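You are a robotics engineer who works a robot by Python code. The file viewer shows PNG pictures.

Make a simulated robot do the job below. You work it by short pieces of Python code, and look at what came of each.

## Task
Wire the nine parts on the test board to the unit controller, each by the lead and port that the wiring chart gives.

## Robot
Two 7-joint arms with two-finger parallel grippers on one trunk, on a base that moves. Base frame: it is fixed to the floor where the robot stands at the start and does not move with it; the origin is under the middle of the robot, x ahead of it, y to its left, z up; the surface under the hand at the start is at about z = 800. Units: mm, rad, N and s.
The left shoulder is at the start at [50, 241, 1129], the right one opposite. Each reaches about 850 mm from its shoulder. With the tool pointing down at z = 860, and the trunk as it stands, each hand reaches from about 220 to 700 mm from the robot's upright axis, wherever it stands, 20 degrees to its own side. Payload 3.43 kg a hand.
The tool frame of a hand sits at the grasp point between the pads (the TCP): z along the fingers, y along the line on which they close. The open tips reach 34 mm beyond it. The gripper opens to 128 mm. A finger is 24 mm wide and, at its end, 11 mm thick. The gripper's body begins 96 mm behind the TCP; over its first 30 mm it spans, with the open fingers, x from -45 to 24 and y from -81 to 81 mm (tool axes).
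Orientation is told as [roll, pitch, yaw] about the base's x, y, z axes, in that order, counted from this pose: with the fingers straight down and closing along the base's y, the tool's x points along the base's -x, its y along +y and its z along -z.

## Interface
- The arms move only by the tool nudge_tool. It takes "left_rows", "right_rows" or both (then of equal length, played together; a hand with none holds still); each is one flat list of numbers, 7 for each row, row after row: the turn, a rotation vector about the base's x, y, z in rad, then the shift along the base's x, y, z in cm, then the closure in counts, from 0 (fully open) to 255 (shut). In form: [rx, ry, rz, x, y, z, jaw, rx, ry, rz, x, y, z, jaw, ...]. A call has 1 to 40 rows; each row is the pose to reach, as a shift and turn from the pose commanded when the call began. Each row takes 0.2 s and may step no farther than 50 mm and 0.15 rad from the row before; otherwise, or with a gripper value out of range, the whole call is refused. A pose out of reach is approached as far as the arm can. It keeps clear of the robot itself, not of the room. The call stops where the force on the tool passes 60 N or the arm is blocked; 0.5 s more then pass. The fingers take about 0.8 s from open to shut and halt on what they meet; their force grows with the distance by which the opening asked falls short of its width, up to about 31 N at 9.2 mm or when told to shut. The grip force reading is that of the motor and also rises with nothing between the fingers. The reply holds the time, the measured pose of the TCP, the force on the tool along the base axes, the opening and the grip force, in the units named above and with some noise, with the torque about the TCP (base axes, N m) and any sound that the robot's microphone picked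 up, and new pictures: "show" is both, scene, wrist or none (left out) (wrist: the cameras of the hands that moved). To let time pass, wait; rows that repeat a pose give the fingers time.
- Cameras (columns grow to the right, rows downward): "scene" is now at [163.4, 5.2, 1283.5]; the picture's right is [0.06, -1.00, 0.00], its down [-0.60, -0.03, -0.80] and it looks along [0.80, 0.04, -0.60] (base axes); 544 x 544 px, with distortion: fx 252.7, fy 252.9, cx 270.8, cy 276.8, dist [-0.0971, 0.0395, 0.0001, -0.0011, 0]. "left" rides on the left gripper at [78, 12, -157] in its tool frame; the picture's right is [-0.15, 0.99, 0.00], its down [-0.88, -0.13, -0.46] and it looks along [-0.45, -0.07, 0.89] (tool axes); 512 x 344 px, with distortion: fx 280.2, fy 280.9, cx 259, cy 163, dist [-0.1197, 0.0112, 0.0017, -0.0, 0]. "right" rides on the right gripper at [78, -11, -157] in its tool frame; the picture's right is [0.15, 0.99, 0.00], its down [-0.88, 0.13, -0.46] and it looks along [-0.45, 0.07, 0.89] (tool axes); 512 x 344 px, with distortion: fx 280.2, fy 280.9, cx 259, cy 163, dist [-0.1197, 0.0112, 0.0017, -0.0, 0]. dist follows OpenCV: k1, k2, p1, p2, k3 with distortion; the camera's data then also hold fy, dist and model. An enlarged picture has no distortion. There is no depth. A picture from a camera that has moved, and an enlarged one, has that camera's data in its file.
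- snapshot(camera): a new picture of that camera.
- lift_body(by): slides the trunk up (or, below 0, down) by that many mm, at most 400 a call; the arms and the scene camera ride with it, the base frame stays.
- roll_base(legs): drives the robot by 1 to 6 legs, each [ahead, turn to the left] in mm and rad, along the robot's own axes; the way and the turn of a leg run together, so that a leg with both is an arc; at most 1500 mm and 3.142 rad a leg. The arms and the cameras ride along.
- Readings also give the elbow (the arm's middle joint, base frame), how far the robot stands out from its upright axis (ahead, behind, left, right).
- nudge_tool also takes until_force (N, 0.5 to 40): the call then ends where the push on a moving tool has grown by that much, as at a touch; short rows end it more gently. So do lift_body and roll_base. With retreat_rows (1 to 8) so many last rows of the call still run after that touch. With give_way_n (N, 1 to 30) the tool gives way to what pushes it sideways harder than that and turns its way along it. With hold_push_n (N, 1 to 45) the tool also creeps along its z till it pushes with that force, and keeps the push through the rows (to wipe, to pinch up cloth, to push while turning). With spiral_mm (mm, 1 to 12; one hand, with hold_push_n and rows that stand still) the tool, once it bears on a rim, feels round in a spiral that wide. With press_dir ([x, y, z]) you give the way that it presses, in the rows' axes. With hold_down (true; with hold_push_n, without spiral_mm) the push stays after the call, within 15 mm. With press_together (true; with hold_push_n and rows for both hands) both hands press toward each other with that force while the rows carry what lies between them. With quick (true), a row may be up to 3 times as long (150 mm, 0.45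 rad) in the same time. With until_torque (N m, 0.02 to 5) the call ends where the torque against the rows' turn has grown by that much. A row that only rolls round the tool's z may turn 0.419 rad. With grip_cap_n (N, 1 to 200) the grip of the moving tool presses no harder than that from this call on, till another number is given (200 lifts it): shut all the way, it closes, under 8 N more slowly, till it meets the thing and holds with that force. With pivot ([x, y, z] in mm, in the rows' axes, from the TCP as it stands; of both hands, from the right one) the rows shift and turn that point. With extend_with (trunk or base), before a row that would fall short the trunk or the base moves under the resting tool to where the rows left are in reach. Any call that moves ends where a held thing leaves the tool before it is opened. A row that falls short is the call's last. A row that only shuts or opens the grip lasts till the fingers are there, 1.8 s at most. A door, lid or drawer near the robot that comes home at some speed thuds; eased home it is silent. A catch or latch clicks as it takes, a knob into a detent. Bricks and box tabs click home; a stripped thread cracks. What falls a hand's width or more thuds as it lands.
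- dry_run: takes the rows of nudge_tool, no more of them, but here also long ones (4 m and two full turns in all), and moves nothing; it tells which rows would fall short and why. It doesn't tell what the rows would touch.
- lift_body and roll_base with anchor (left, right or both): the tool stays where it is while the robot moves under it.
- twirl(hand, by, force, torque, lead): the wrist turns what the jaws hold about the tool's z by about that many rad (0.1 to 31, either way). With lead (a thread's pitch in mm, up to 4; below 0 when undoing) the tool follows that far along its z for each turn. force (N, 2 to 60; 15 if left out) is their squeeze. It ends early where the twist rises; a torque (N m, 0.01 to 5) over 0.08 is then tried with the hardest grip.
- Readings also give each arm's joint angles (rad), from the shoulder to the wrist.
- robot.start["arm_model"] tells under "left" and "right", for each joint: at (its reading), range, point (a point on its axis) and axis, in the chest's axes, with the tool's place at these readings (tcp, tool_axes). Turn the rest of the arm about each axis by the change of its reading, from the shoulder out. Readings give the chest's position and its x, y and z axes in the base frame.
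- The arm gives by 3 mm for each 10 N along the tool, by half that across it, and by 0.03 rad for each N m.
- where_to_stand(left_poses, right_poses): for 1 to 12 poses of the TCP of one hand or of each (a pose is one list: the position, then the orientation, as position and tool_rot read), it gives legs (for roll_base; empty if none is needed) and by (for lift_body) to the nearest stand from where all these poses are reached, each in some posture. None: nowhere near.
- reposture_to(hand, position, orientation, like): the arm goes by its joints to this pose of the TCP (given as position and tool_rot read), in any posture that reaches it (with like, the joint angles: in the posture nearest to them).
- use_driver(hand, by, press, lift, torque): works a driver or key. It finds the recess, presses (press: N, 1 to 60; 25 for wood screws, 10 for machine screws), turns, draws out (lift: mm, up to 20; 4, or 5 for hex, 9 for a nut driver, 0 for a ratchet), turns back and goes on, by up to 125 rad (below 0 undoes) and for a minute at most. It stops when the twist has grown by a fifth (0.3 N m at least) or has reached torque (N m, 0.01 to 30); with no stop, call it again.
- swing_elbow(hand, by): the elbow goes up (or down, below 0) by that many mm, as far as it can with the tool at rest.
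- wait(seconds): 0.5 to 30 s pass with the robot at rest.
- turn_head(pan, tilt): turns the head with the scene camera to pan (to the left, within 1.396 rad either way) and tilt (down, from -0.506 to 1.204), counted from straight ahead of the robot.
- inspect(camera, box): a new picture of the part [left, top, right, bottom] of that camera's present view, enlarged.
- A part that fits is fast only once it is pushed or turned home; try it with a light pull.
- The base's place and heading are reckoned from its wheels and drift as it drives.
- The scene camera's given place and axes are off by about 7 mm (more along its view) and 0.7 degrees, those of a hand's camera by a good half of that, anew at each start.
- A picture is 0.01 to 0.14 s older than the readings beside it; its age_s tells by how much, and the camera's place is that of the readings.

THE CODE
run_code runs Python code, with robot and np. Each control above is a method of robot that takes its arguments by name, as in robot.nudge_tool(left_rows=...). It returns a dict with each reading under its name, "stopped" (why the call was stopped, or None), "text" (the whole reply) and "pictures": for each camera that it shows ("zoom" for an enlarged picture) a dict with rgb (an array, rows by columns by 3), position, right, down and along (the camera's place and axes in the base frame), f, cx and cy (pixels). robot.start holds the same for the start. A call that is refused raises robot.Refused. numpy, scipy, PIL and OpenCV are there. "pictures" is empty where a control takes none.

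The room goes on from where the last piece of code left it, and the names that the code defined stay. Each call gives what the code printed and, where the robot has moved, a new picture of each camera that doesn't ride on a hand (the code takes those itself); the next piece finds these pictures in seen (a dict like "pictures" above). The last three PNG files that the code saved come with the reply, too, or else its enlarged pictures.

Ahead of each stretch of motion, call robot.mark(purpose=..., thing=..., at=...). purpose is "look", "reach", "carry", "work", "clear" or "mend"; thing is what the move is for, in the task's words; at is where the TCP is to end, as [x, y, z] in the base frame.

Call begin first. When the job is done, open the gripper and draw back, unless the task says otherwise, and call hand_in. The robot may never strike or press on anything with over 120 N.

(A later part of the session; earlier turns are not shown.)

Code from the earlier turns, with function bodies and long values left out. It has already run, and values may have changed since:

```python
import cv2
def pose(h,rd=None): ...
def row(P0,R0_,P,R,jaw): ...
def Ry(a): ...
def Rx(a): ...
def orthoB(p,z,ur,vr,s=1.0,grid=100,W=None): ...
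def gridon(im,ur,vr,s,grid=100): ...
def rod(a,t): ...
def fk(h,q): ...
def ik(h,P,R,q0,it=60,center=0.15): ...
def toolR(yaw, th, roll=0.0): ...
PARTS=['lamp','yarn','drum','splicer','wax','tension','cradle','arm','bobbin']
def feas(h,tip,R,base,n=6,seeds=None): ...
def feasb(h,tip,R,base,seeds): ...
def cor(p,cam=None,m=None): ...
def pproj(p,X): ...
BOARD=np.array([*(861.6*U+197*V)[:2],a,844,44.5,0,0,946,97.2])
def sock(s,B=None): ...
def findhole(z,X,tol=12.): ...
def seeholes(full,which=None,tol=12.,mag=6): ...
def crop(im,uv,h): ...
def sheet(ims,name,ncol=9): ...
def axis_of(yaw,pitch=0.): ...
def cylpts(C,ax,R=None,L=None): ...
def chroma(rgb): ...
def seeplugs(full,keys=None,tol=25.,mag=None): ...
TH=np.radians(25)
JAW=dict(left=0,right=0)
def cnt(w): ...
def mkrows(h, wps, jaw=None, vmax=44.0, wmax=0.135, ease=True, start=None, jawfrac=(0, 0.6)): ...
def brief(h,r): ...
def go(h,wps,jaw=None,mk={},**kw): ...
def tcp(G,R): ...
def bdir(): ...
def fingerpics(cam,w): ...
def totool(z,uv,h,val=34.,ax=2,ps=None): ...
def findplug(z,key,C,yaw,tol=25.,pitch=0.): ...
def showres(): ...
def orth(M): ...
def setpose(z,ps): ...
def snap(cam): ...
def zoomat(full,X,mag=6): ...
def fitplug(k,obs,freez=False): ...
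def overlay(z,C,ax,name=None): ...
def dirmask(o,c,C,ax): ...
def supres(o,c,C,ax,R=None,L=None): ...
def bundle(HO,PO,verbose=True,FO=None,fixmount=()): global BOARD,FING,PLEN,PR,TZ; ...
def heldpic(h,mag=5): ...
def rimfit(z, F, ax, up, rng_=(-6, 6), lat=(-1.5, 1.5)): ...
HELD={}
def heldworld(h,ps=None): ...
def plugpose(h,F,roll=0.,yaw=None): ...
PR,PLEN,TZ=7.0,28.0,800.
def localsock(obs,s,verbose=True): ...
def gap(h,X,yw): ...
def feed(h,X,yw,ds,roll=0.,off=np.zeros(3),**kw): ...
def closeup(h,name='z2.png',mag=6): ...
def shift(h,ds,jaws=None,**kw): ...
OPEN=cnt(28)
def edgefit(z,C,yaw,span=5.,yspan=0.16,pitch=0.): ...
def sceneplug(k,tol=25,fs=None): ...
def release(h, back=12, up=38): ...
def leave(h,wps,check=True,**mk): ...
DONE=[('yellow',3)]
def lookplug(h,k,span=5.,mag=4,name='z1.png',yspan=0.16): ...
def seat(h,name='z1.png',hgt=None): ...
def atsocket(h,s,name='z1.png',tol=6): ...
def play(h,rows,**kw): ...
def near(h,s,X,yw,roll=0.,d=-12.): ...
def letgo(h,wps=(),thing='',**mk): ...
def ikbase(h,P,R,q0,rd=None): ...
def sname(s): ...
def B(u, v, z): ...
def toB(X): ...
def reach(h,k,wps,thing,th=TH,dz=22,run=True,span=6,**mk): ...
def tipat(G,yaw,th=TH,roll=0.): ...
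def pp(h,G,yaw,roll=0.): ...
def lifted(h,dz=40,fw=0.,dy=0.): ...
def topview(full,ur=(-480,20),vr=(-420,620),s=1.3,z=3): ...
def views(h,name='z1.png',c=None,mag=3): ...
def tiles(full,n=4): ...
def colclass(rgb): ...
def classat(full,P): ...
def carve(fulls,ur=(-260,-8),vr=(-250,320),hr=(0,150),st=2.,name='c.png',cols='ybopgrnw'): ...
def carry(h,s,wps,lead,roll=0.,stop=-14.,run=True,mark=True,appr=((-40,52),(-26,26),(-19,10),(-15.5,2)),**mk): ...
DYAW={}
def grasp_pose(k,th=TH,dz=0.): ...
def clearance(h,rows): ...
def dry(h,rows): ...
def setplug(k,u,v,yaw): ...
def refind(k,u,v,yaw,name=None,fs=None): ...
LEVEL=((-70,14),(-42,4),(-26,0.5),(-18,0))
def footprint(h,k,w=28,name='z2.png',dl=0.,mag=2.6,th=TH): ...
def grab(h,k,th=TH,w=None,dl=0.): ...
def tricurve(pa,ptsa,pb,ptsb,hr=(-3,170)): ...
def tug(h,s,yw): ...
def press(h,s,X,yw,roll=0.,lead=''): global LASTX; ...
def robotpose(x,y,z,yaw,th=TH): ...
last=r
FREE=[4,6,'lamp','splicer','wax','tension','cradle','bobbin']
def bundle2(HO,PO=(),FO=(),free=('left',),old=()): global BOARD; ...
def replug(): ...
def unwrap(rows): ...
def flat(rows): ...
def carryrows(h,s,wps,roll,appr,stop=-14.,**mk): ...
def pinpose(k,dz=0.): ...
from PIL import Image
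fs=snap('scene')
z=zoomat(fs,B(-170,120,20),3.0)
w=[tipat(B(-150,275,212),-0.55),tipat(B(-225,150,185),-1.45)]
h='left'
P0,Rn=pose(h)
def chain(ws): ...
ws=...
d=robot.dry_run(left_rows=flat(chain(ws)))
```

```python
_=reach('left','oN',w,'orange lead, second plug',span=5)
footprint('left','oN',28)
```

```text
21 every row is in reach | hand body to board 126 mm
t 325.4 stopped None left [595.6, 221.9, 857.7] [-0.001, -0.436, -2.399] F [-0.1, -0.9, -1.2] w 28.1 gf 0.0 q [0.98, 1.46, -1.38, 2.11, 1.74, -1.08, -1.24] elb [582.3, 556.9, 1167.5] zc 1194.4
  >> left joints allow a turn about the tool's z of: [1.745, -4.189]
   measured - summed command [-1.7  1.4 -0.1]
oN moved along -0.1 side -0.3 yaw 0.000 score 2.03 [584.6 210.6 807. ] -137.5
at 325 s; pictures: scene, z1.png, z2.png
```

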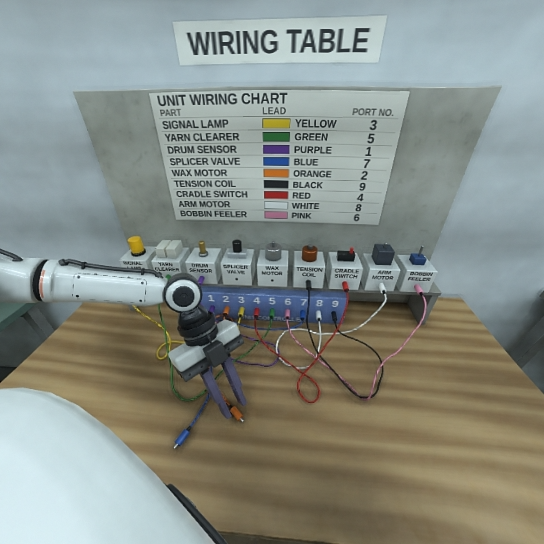

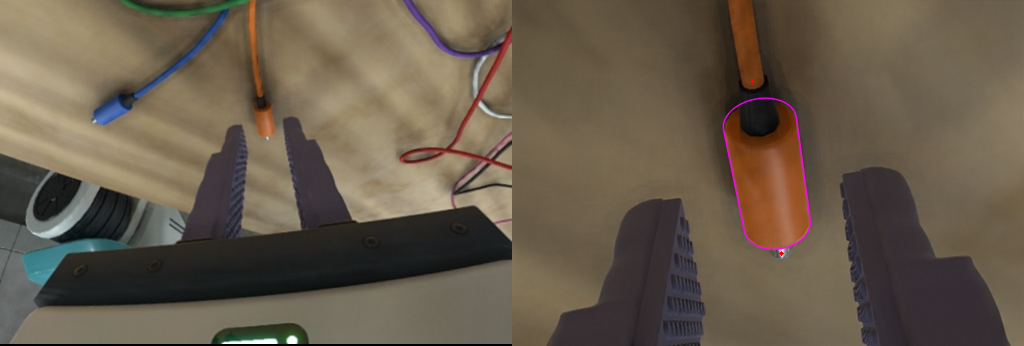

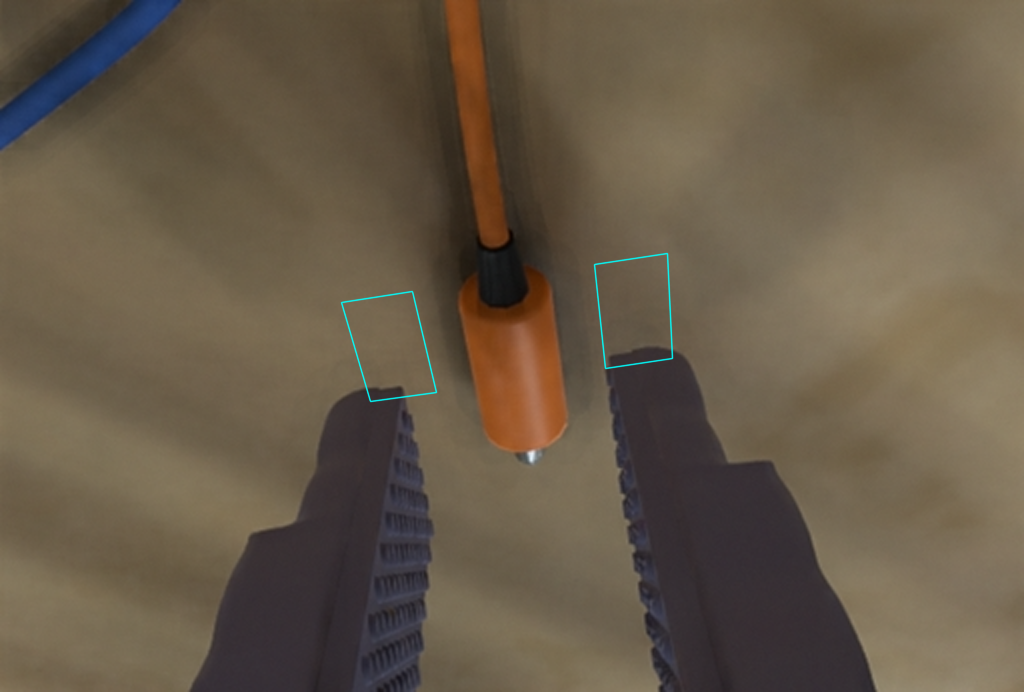

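```python
r=grab('left','oN'); ok=seat('left'); print(ok); Image.fromarray(HELD['left']['im']).save('z1.png')
```

```text
t 327.4 stopped None left [596.5, 220.4, 836.4] [-0.002, -0.436, -2.399] F [-0.5, 0.2, -0.5] w 12.2 gf 31.9 q [0.94, 1.42, -1.4, 2.07, 1.71, -1.04, -1.26] elb [589.1, 555.5, 1158.4] zc 1194.4
  >> left joints allow a turn about the tool's z of: [1.745, -4.189]
   measured - summed command [-1.3  0.7  0.4]
front face 15.2 mm ahead of tip centre, lateral 0.00, score 0.47, axis 1.4 above tip centre (reading 1.4)
True
at 327 s; pictures: scene, z1.png
```

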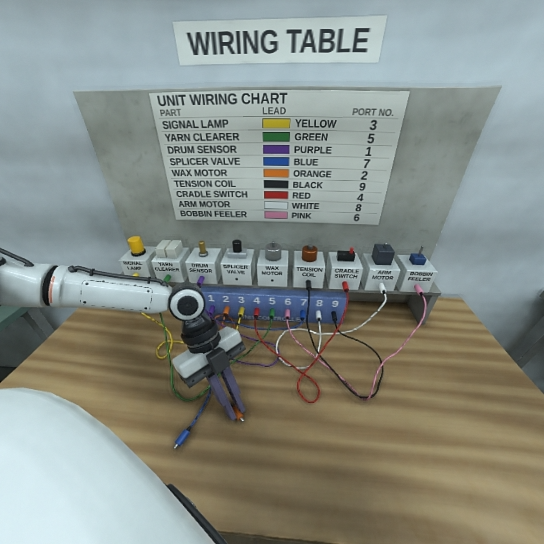

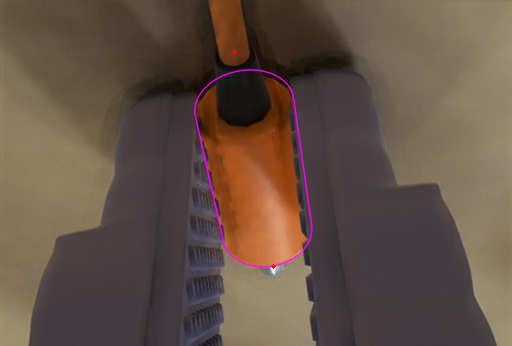

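```python
wps=[lifted('left',45,-6),pp('left',B(-268,48,140),-2.05),pp('left',B(-225,32,200),-1.25),pp('left',B(-150,10,195),-0.35)]
res=carry('left','wax',wps,'orange',appr=LEVEL,vmax=32,wmax=0.13)
if res: X,yw,obs,sl=res
```

```text
27 every row is in reach | hand body to board 123 mm
t 333.1 stopped None left [822.0, 134.2, 980.5] [0.003, -0.437, -0.09] F [0.0, 0.1, -0.4] w 12.2 gf 31.0 q [1.29, 0.98, -1.21, 1.79, 1.02, -1.61, 1.28] elb [652.2, 431.6, 1150.0] zc 1196.9
  >> left joints allow a turn about the tool's z of: [4.363, -2.094]
   measured - summed command [-0.4  0.5 -0.4]
[('splicer', 0.8), ('wax', 0.6)]
socket shift u,v,z 0.62 -0.55 -0.23 yaw 0.0002  n=2 rms 0.05
front face rel. socket: along -13.73 side 0.32 up -0.57 | axis yaw -0.007 pitch 0.001
slip of rim: along -0.4 side 0.00 score 0.69
at 333 s; pictures: scene, z1.png
```

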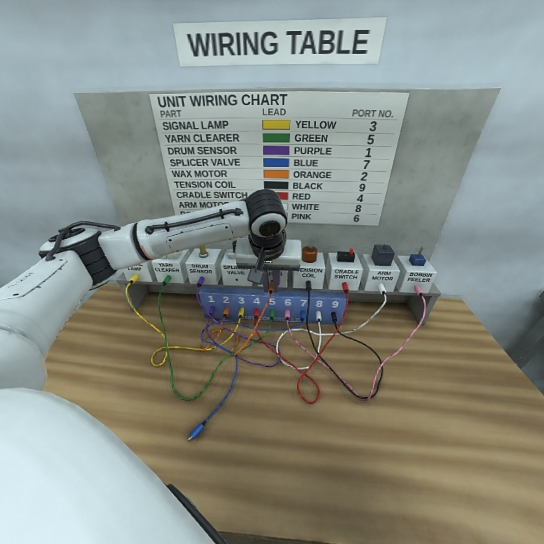

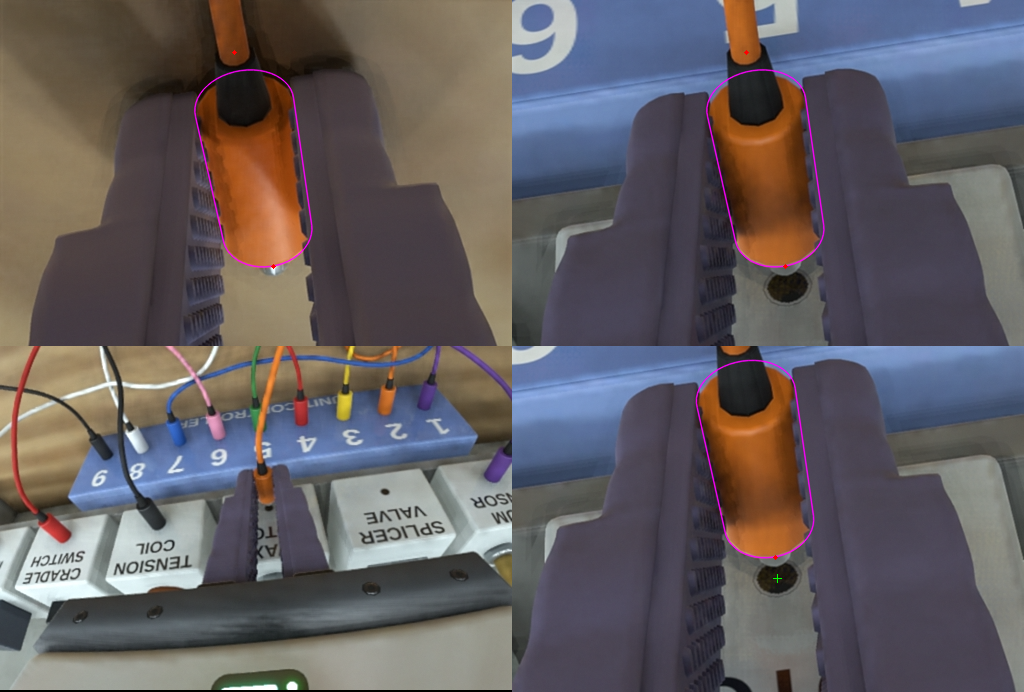

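```python
ok=press('left','wax',X,yw,lead='orange');print(ok)
fs=snap('scene');z=zoomat(fs,B(-190,110,20),2.6);Image.fromarray(z['rgb']).resize((1088,1088),Image.BICUBIC).save('z2.png')
tv=topview(fs,vr=(-200,420));Image.fromarray(tv).save('z3.png')
```

```text
front face rel. socket: along -13.73 side 0.32 up -0.57 | axis yaw -0.007 pitch 0.001
t 336.0 stopped None left [835.9, 132.4, 980.8] [0.002, -0.421, -0.078] F [-10.5, 3.9, 1.4] w 12.2 gf 30.8 q [1.3, 0.96, -1.2, 1.7, 1.03, -1.6, 1.24] elb [659.5, 427.5, 1152.4] zc 1195.9
  >> left joints allow a turn about the tool's z of: [4.363, -2.269]
  >> heard: snap
   measured - summed command [-5.7  0.7 -0.7]
front face rel. socket: along -0.20 side -0.03 up -0.74 | axis yaw 0.005 pitch -0.015
t 336.9 stopped None left [836.1, 132.0, 981.1] [-0.003, -0.441, -0.076] F [4.8, -0.2, -1.7] w 12.2 gf 31.2 q [1.29, 0.97, -1.2, 1.74, 1.01, -1.6, 1.26] elb [655.7, 427.4, 1152.0] zc 1197.0
  >> left joints allow a turn about the tool's z of: [4.363, -2.094]
   measured - summed command [ 2.7 -0.4 -0.4]
front face rel. socket: along 0.62 side -0.54 up 0.15 | axis yaw 0.005 pitch 0.005
pushed 10.8 N, pull 4.1 N (last 4.8), depth 0.62
True
at 337 s; pictures: scene, z2.png, z3.png
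```

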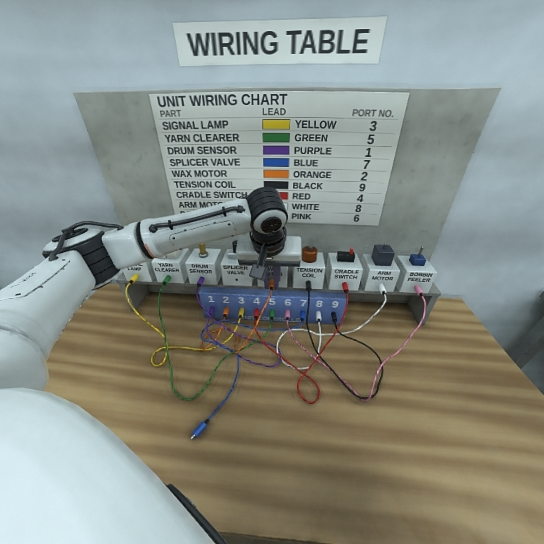

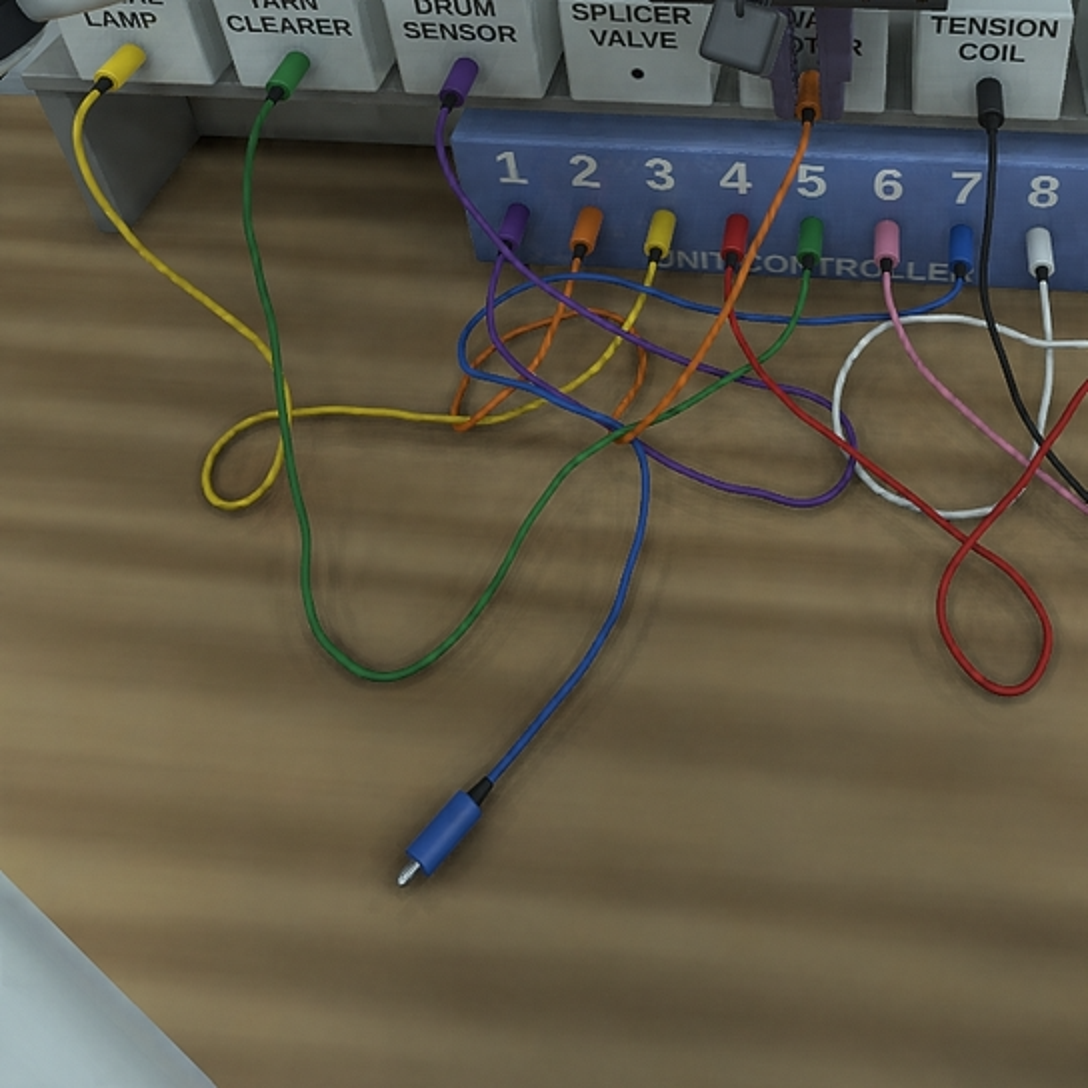

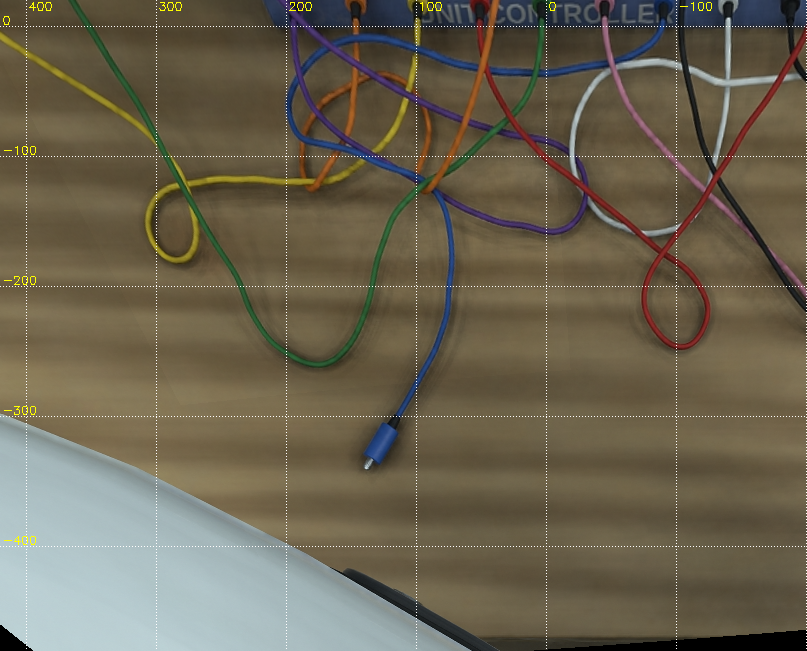

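```python
DONE.append(('orange','wax'));FREE.remove('wax') if 'wax' in FREE else None
c=refind('bL',-322,127,152,fs=fs);Image.fromarray(c).resize((520,520)).save('z1.png')
h='left';P0,Rn=pose(h)
w0=[tipat(B(-66,2,220),0)]
w=[tipat(B(-165,30,215),-0.75),tipat(B(-250,80,190),-1.9),tipat(B(-305,118,130),-3.0)]
ws=[release(h)]+w0+w+[grasp_pose('bL',TH,22),grasp_pose('bL'),tipat(B(-315,124,80),-3.55),tipat(B(-290,115,170),-2.7),tipat(B(-240,105,200),-1.6),tipat(B(-170,98,195),-0.5),tipat(B(-85,95,166),0),tipat(B(-10,95,150),0)]
print(robot.dry_run(left_rows=flat([row(P0,Rn,P,R,OPEN) for P,R in ws]))['text'])
```

```text
bL [-322.6  125.8    7. ] 148.6 score 2.10
every row is in reach
at 337 s; pictures: scene, z1.png
```

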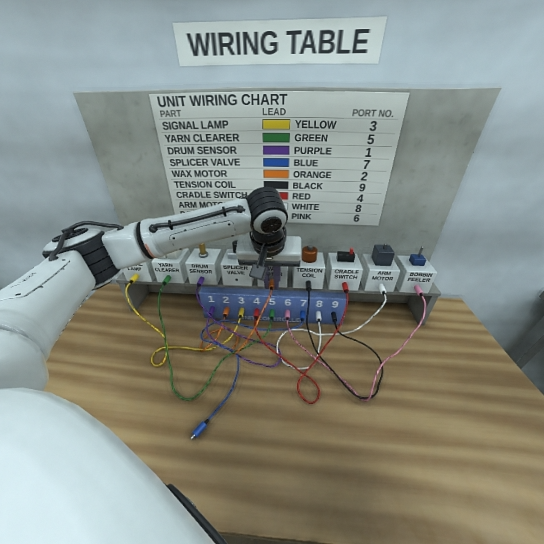

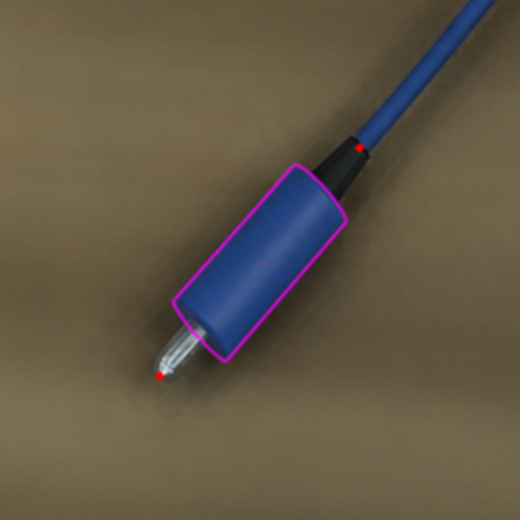

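```python
r=letgo('left',w0,'orange lead, plug in the wax motor')
if r and not r['stopped']:
    _=reach('left','bL',w,'blue lead, second plug',span=5)
    if _ is not None: footprint('left','bL',28)
```

```text
6 every row is in reach | hand body to board 106 mm
t 338.5 stopped None left [780.8, 140.5, 1048.9] [0.002, -0.436, -0.086] F [0.2, 1.2, 0.3] w 28.2 gf 0.0 q [1.41, 1.0, -1.15, 1.93, 1.14, -1.8, 1.35] elb [657.7, 438.9, 1177.5] zc 1198.3
  >> left joints allow a turn about the tool's z of: [4.363, -1.745]
   measured - summed command [-1.2  0.7 -2.3]
32 every row is in reach | hand body to board 130 mm
t 345.2 stopped None left [568.0, 273.5, 859.9] [0.006, -0.429, 2.514] F [0.2, 0.4, 0.7] w 28.2 gf 0.1 q [1.04, 1.23, -1.4, 2.11, 1.59, -1.65, -2.25] elb [617.2, 511.1, 1136.1] zc 1194.5
  >> left joints allow a turn about the tool's z of: [0.698, -5.236]
   measured - summed command [ 0.9  0.8 -0.3]
bL moved along -0.8 side -1.0 yaw 0.000 score 2.16 [554.5 283.  807. ] 143.9
at 345 s; pictures: scene, z1.png, z2.png
```

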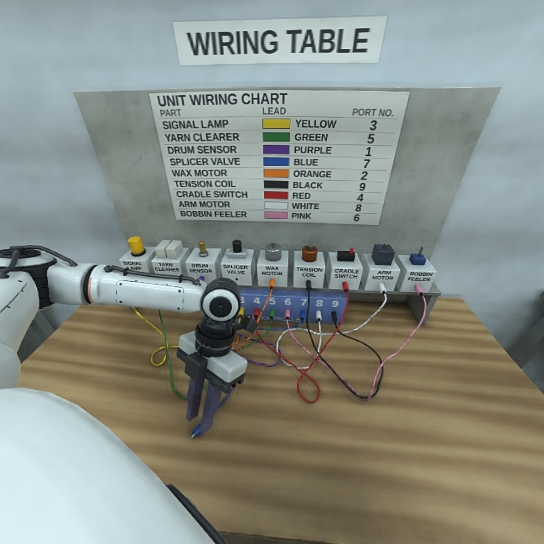

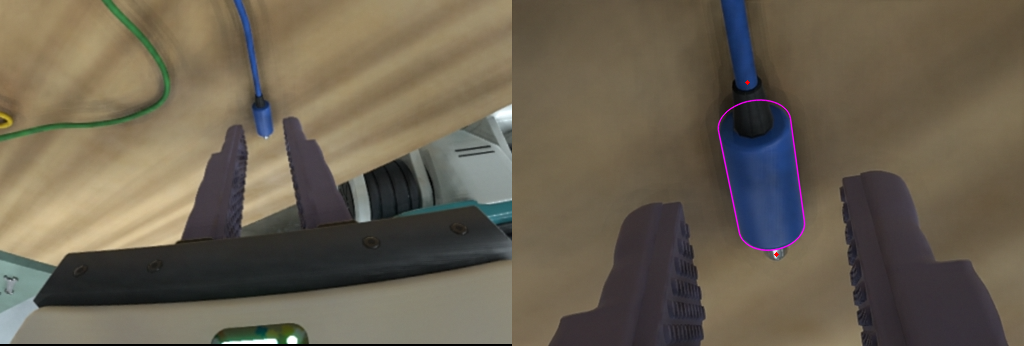

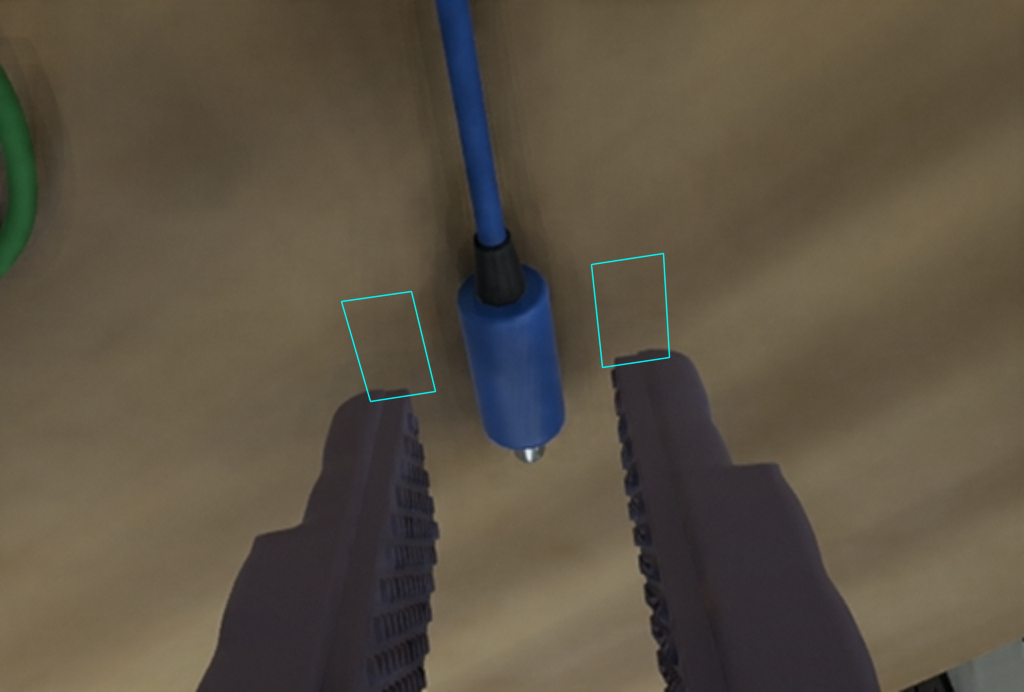

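```python
r=grab('left','bL'); ok=seat('left'); print(ok); Image.fromarray(HELD['left']['im']).save('z1.png')
wps=[lifted('left',45,-8),pp('left',B(-300,122,135),-3.15),pp('left',B(-255,108,190),-2.2),pp('left',B(-205,98,200),-1.2),pp('left',B(-145,96,192),-0.35)]
res=carry('left','splicer',wps,'blue',appr=LEVEL,vmax=32,wmax=0.14,run=False)
```

```text
t 347.6 stopped None left [565.2, 273.5, 837.8] [-0.003, -0.436, 2.507] F [-0.1, 0.7, -0.2] w 12.9 gf 30.6 q [1.0, 1.2, -1.42, 2.08, 1.54, -1.61, -2.26] elb [618.3, 504.5, 1127.0] zc 1194.5
  >> left joints allow a turn about the tool's z of: [0.698, -5.236]
   measured - summed command [-1.   0.4  1.6]
front face 14.9 mm ahead of tip centre, lateral 0.00, score 0.79, axis 0.0 above tip centre (reading 0.0)
True
35 every row is in reach | hand body to board 113 mm
at 348 s; pictures: scene, z1.png
```

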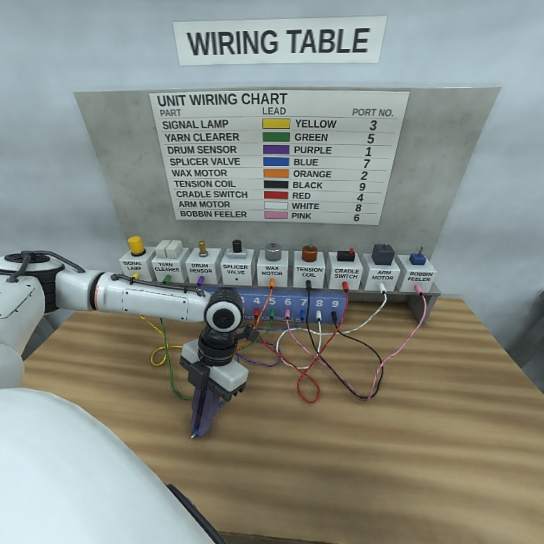

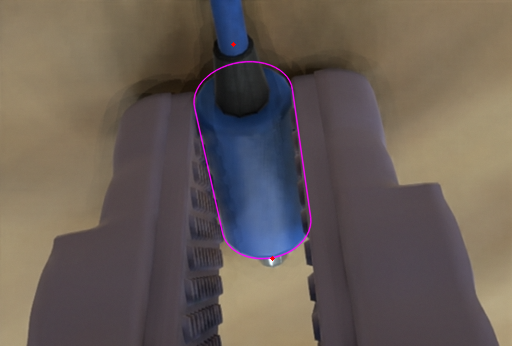

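```python
res=carry('left','splicer',wps,'blue',appr=LEVEL,vmax=32,wmax=0.14)
if res: X,yw,obs,sl=res
```

```text
35 every row is in reach | hand body to board 113 mm
t 354.8 stopped None left [830.2, 229.9, 981.8] [0.002, -0.438, -0.083] F [-0.2, 1.0, -0.8] w 13.0 gf 30.8 q [1.12, 1.26, -1.04, 1.92, 1.07, -1.53, 1.16] elb [619.5, 516.3, 1156.9] zc 1197.1
  >> left joints allow a turn about the tool's z of: [4.189, -1.92]
   measured - summed command [-0.1  1.3  0.7]
[('splicer', 1.0)]
socket shift u,v,z 1.01 0.60 0.13 yaw 0.0000  n=1 rms 0.01
front face rel. socket: along -14.06 side 0.39 up -1.00 | axis yaw -0.000 pitch 0.002
slip of rim: along -0.7 side -0.25 score 0.78
at 355 s; pictures: scene, z1.png
```

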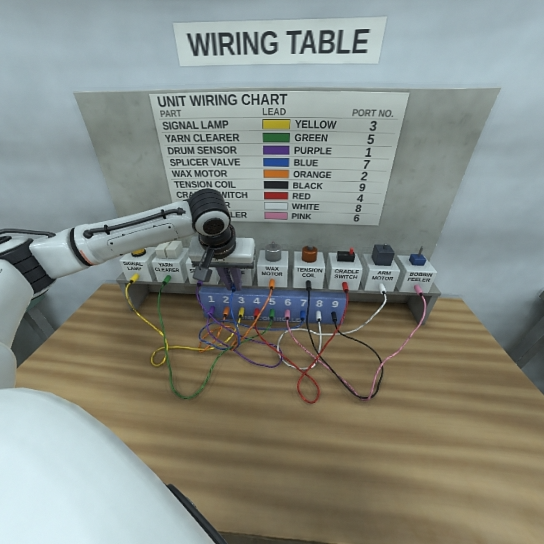

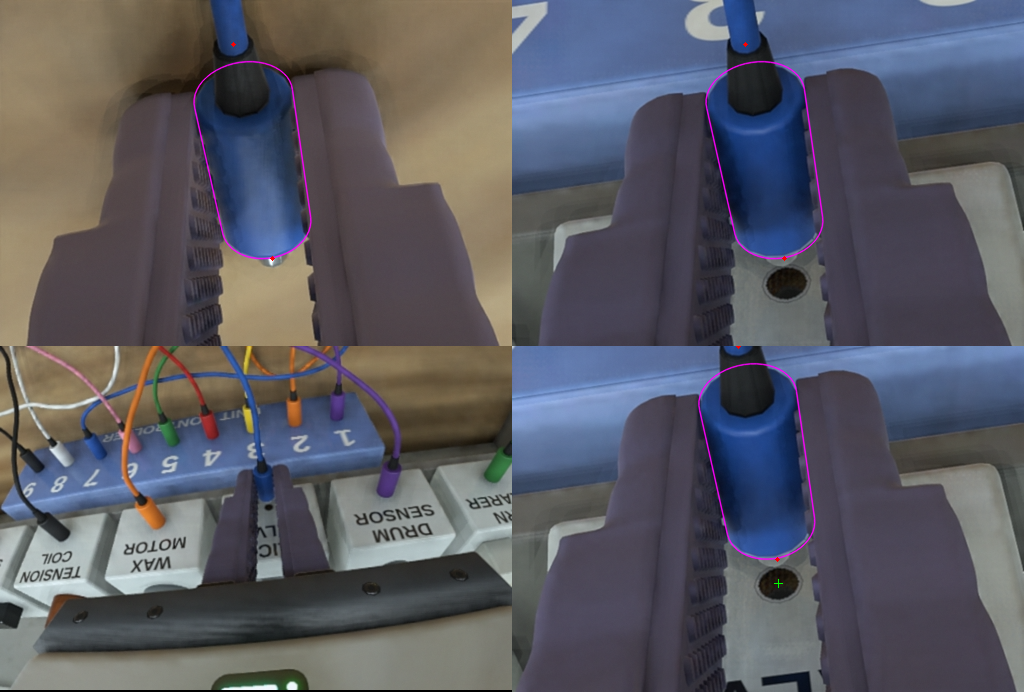

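```python
ok=press('left','splicer',X,yw,lead='blue');print(ok)
fl=snap('left');Image.fromarray(fl['rgb']).resize((1024,688),Image.BICUBIC).save('z2.png')
```

```text
front face rel. socket: along -14.06 side 0.39 up -1.00 | axis yaw -0.000 pitch 0.002
t 357.7 stopped None left [844.2, 226.9, 982.6] [-0.003, -0.425, -0.077] F [-8.0, 2.2, 0.7] w 12.9 gf 31.6 q [1.13, 1.23, -1.03, 1.84, 1.08, -1.53, 1.11] elb [622.5, 505.2, 1155.2] zc 1195.5
  >> left joints allow a turn about the tool's z of: [4.189, -1.92]
  >> heard: snap
   measured - summed command [-5.6  0.2  0.5]
front face rel. socket: along -0.26 side -1.48 up -0.58 | axis yaw 0.004 pitch -0.011
t 358.6 stopped None left [843.8, 227.0, 982.1] [-0.006, -0.443, -0.075] F [3.7, -0.2, -0.9] w 12.9 gf 30.8 q [1.12, 1.24, -1.03, 1.86, 1.07, -1.52, 1.12] elb [621.4, 510.0, 1153.2] zc 1195.7
  >> left joints allow a turn about the tool's z of: [4.189, -1.92]
   measured - summed command [ 0.7 -0.2 -0. ]
front face rel. socket: along -0.11 side -1.47 up -0.55 | axis yaw 0.004 pitch 0.007
pushed 8.2 N, pull 3.4 N (last 3.7), depth -0.11
True
at 359 s; pictures: scene, z2.png
```

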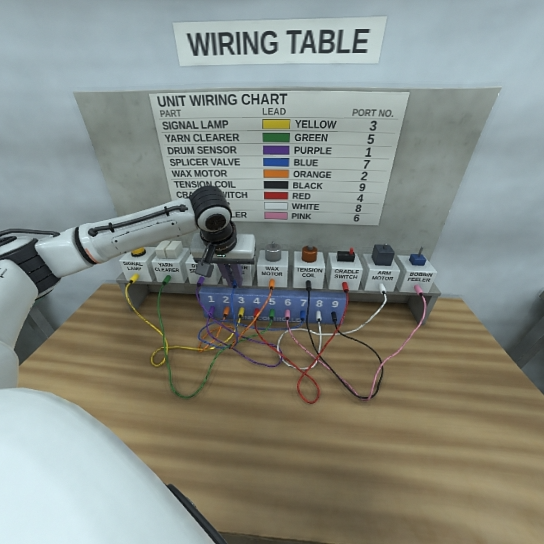

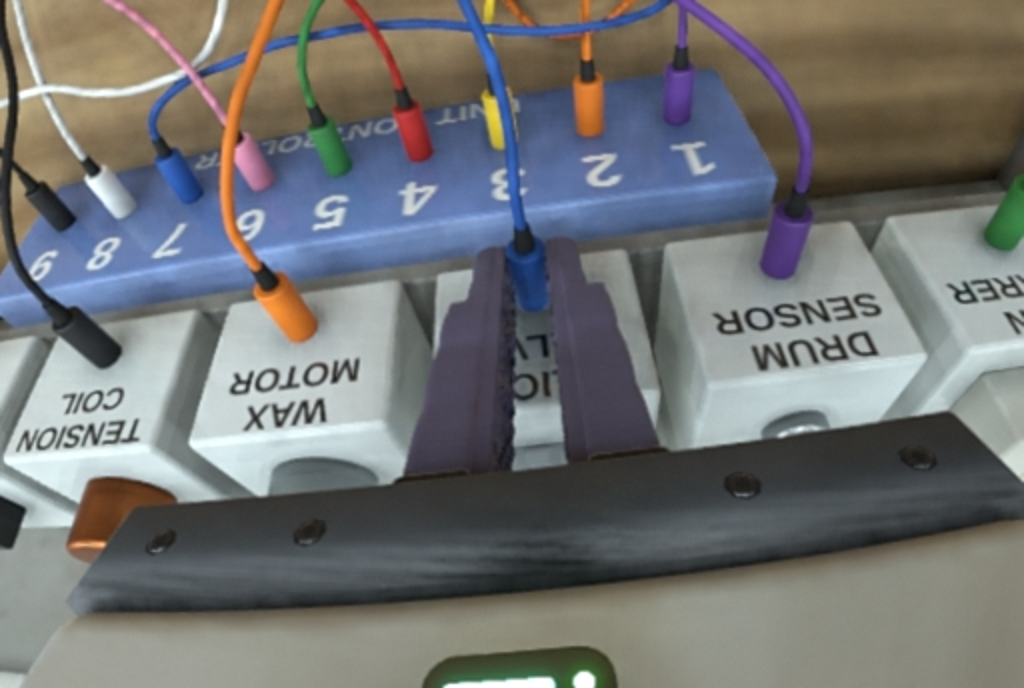

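```python
DONE.append(('blue','splicer'));FREE.clear()
print(PLEN,PR)
ub,vb=bdir()
ims=[]
for s in [1,2,3,4,5,6,7,8,9,'tension','wax','drum']:
    C=sock(s)-PLEN/2*ub
    z=zoomat(fl,C,6);im=overlay(z,C,ub);ims.append(cv2.resize(crop(im,pproj(cor(z),C)[0],130),(300,300)))
sheet(ims,'z1.png',4)
```

```text
28.0 7.0
at 359 s; pictures: z1.png
```

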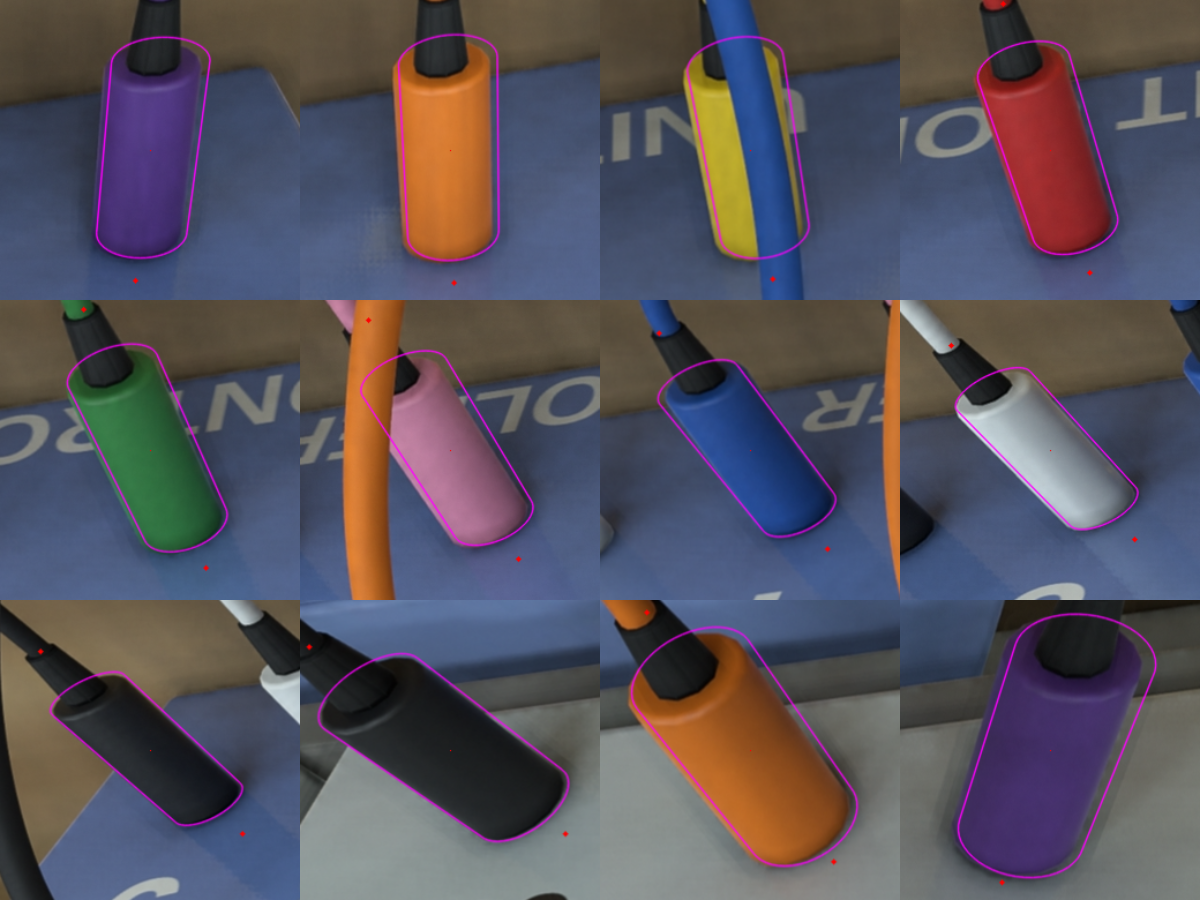

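```python
h='left'
wend=[tipat(B(-66,99,220),0),tipat(B(-135,190,228),0),tipat(B(-175,310,235),0.1)]
rows,okk=leave(h,wend)
n=len(rows)
for i,r_ in enumerate(rows):
    g=np.clip((i-5)/max(1,(n-2-5)),0,1);r_[6]=OPEN*(1-g)
print(dry(h,rows));print(np.round(np.array(rows),2))
```

```text
11 every row is in reach | hand body to board 106 mm
every row is in reach | hand body to board 106 mm
[[  0.    0.    0.    0.1  -0.    0.  199.2]
 [  0.    0.    0.    0.1  -0.    0.  199.2]
 [  0.   -0.   -0.   -0.5   0.    2.1 199.2]
 [  0.    0.   -0.   -2.8   0.3   5.5 199.2]
 [  0.    0.   -0.   -6.4   1.8   7.1 199.2]
 [  0.    0.   -0.   -8.9   5.2   7.4 199.2]
 [  0.    0.   -0.  -10.7   9.1   7.6 149.4]
 [  0.    0.    0.  -12.2  13.1   7.8  99.6]
 [  0.    0.    0.1 -13.3  17.2   8.1  49.8]
 [  0.    0.    0.1 -14.1  21.4   8.3   0. ]
 [  0.    0.    0.1 -14.3  22.7   8.4   0. ]]
at 359 s; pictures: scene
```

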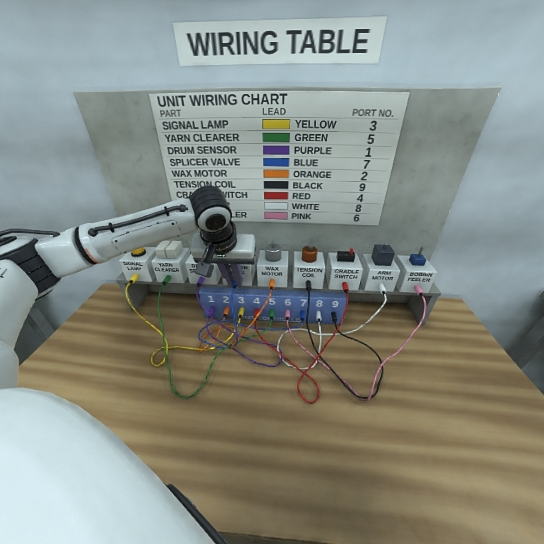

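```python
robot.mark(purpose='clear',thing='blue lead, plug in the splicer valve',at=[float(x) for x in wend[-1][0]])
r=play(h,rows)
fs=snap('scene');fl=snap('left')
ub,vb=bdir();ims=[]
for s in list(PARTS)+[1,2,3,4,5,6,7,8,9]:
    C=sock(s)-PLEN/2*ub
    z=zoomat(fs,C,6);im=overlay(z,C,ub);ims.append(cv2.resize(crop(im,pproj(cor(z),C)[0],70),(220,220),interpolation=cv2.INTER_CUBIC))
sheet(ims,'z1.png',5)
Image.fromarray(fl['rgb']).resize((1024,688),Image.BICUBIC).save('z2.png')
z=zoomat(fs,B(-40,0,150),1.6);Image.fromarray(z['rgb']).resize((1200,1200),Image.BICUBIC).save('z3.png')
```

```text
t 361.2 stopped None left [698.5, 454.7, 1065.3] [-0.008, -0.433, 0.018] F [-0.3, -0.2, 0.2] w 128.1 gf 0.0 q [1.37, 2.24, -1.13, 2.34, 1.55, -1.38, 0.82] elb [375.9, 649.8, 1240.6] zc 1195.8
  >> left joints allow a turn about the tool's z of: [3.84, -2.094]
   measured - summed command [-2.   0.6 -0.6]
at 361 s; pictures: scene, z1.png, z2.png, z3.png
```

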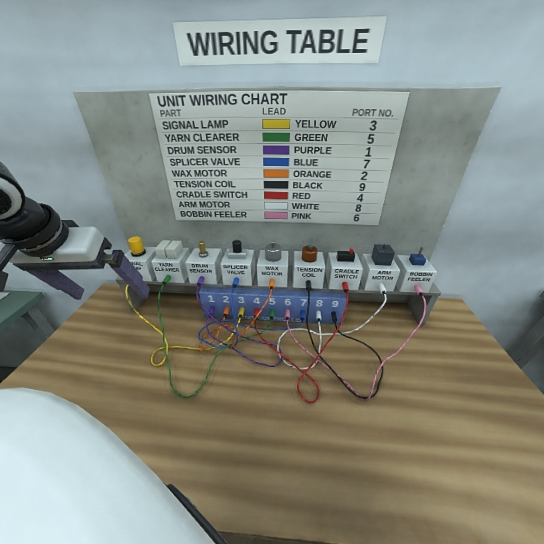

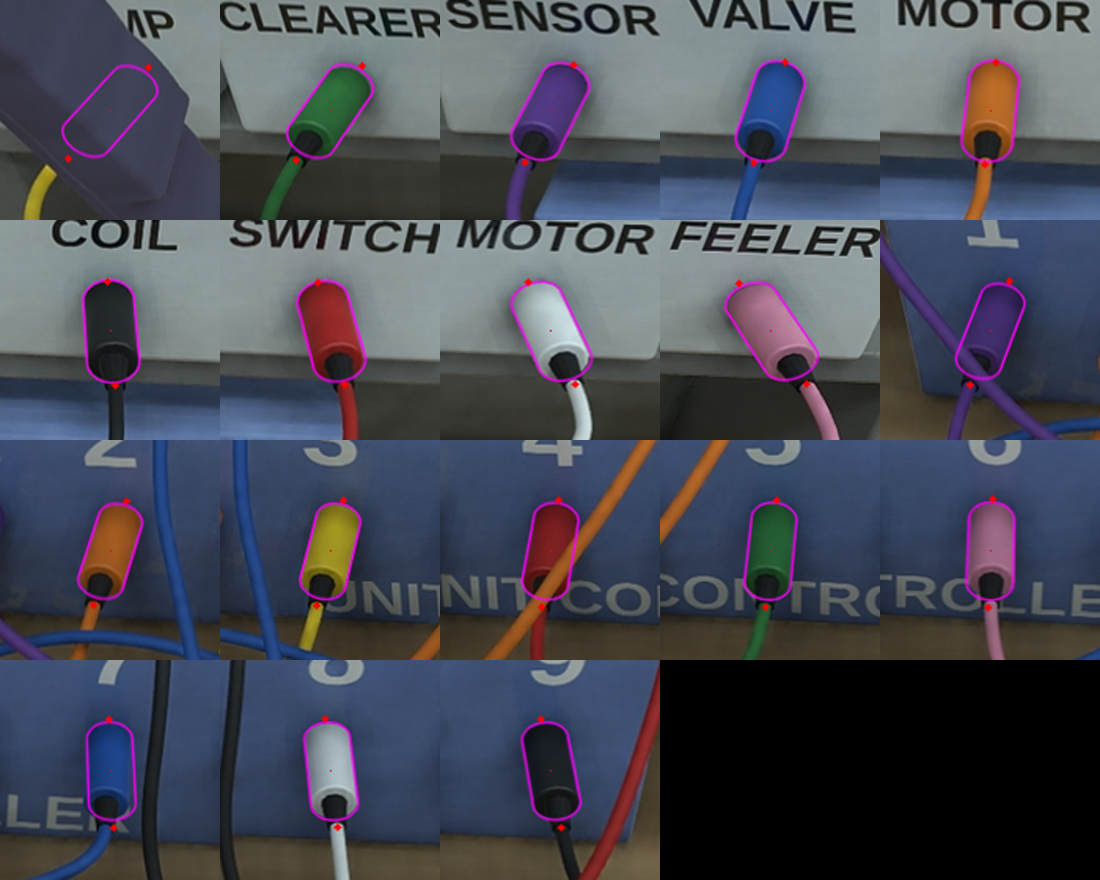

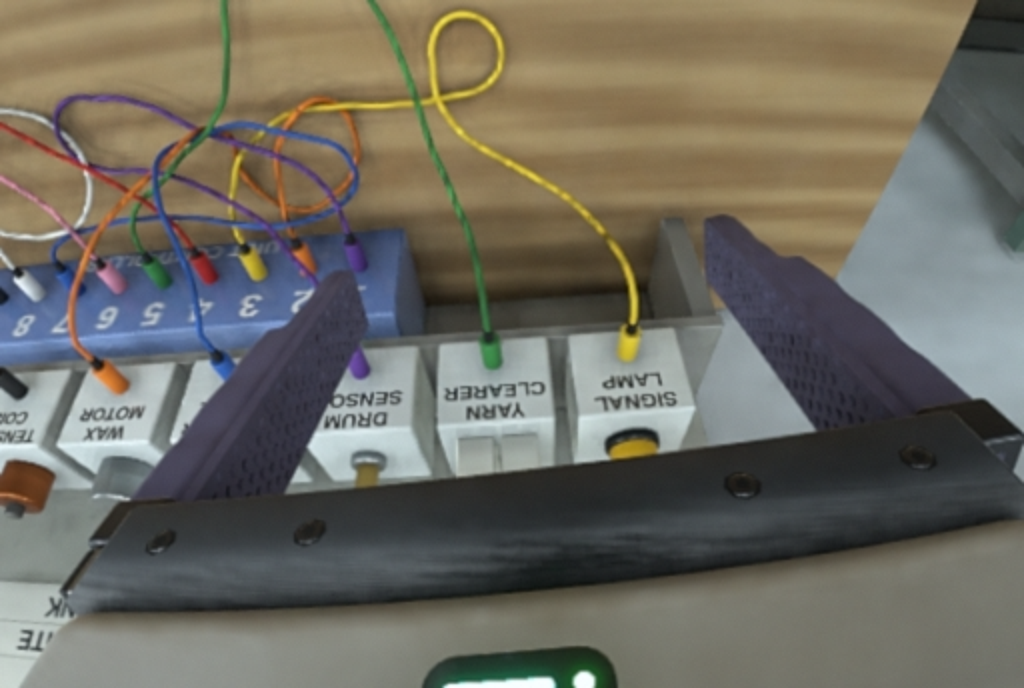

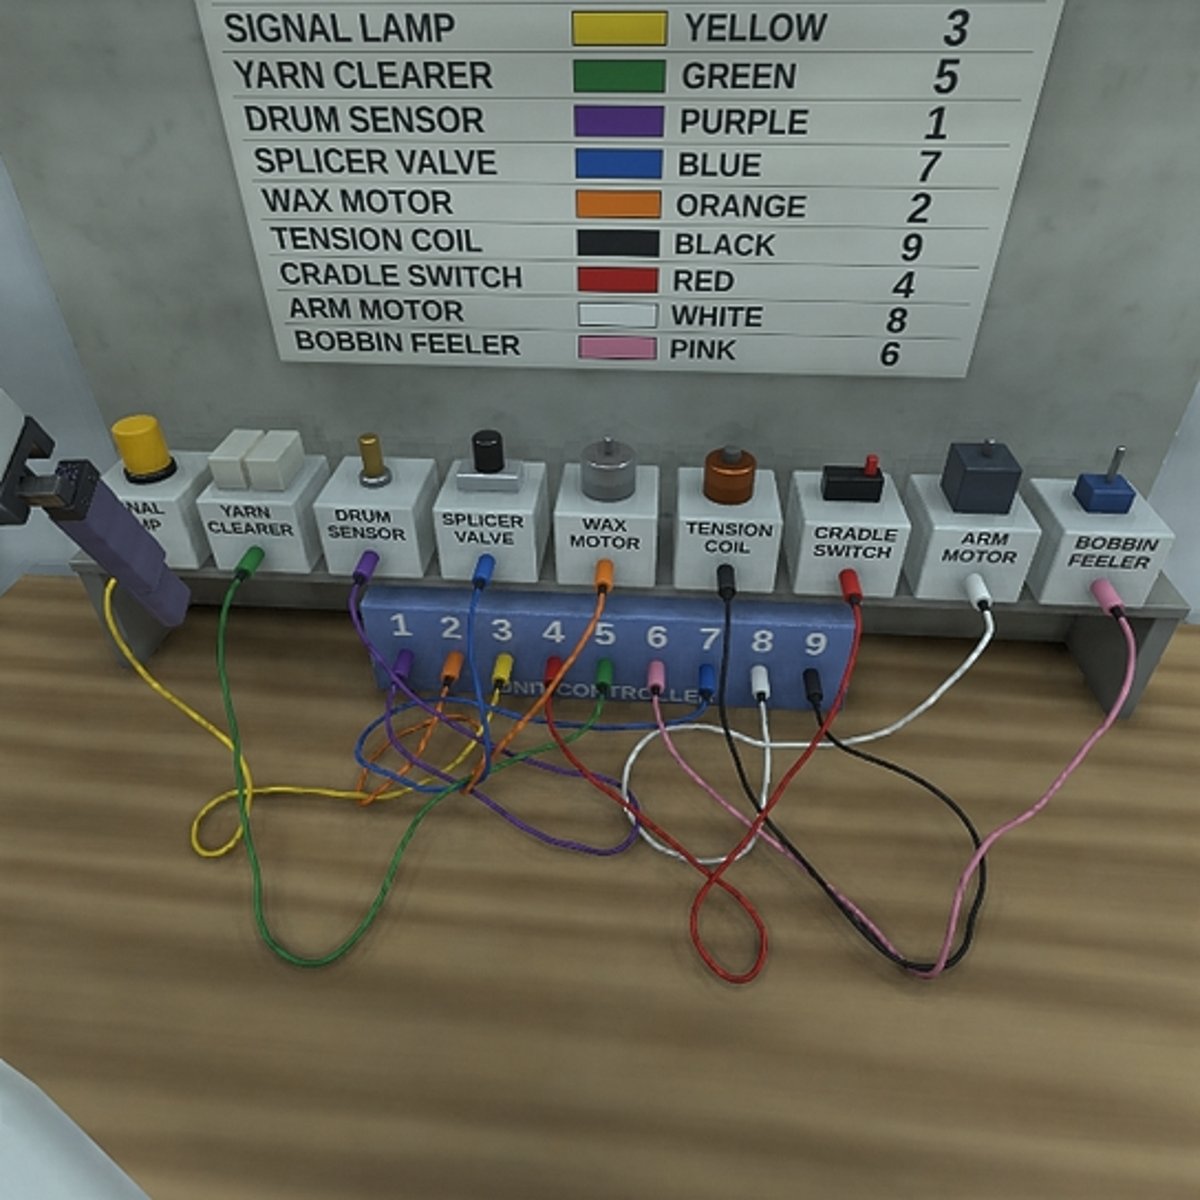

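```python
ims=[]
for s in ['lamp','yarn']:
    C=sock(s)-PLEN/2*ub
    z=zoomat(fl,C,6);im=overlay(z,C,ub);q=pproj(cor(z),C)[0]
    ims+= [cv2.resize(crop(im,q,100),(400,400),interpolation=cv2.INTER_CUBIC),cv2.resize(crop(z['rgb'],q,100),(400,400),interpolation=cv2.INTER_CUBIC)]
    print(s,edgefit(z,C,BOARD[2],4,0.0)[2:])
sheet(ims,'z1.png',2)
print(toB(pose('left')[0]),toB(pose('right')[0]),last['left_grip_width'],last['right_grip_width'])
```

```text
lamp (array([ 0. ,  0.5, -0. ]), np.float32(2.1974237))
yarn (array([-0.6, -0.1,  0. ]), np.float32(1.5209494))
[-192.1  309.2  265.3] [-427.2 -429.8  322.7] 128.1 27.8
at 361 s; pictures: z1.png
```

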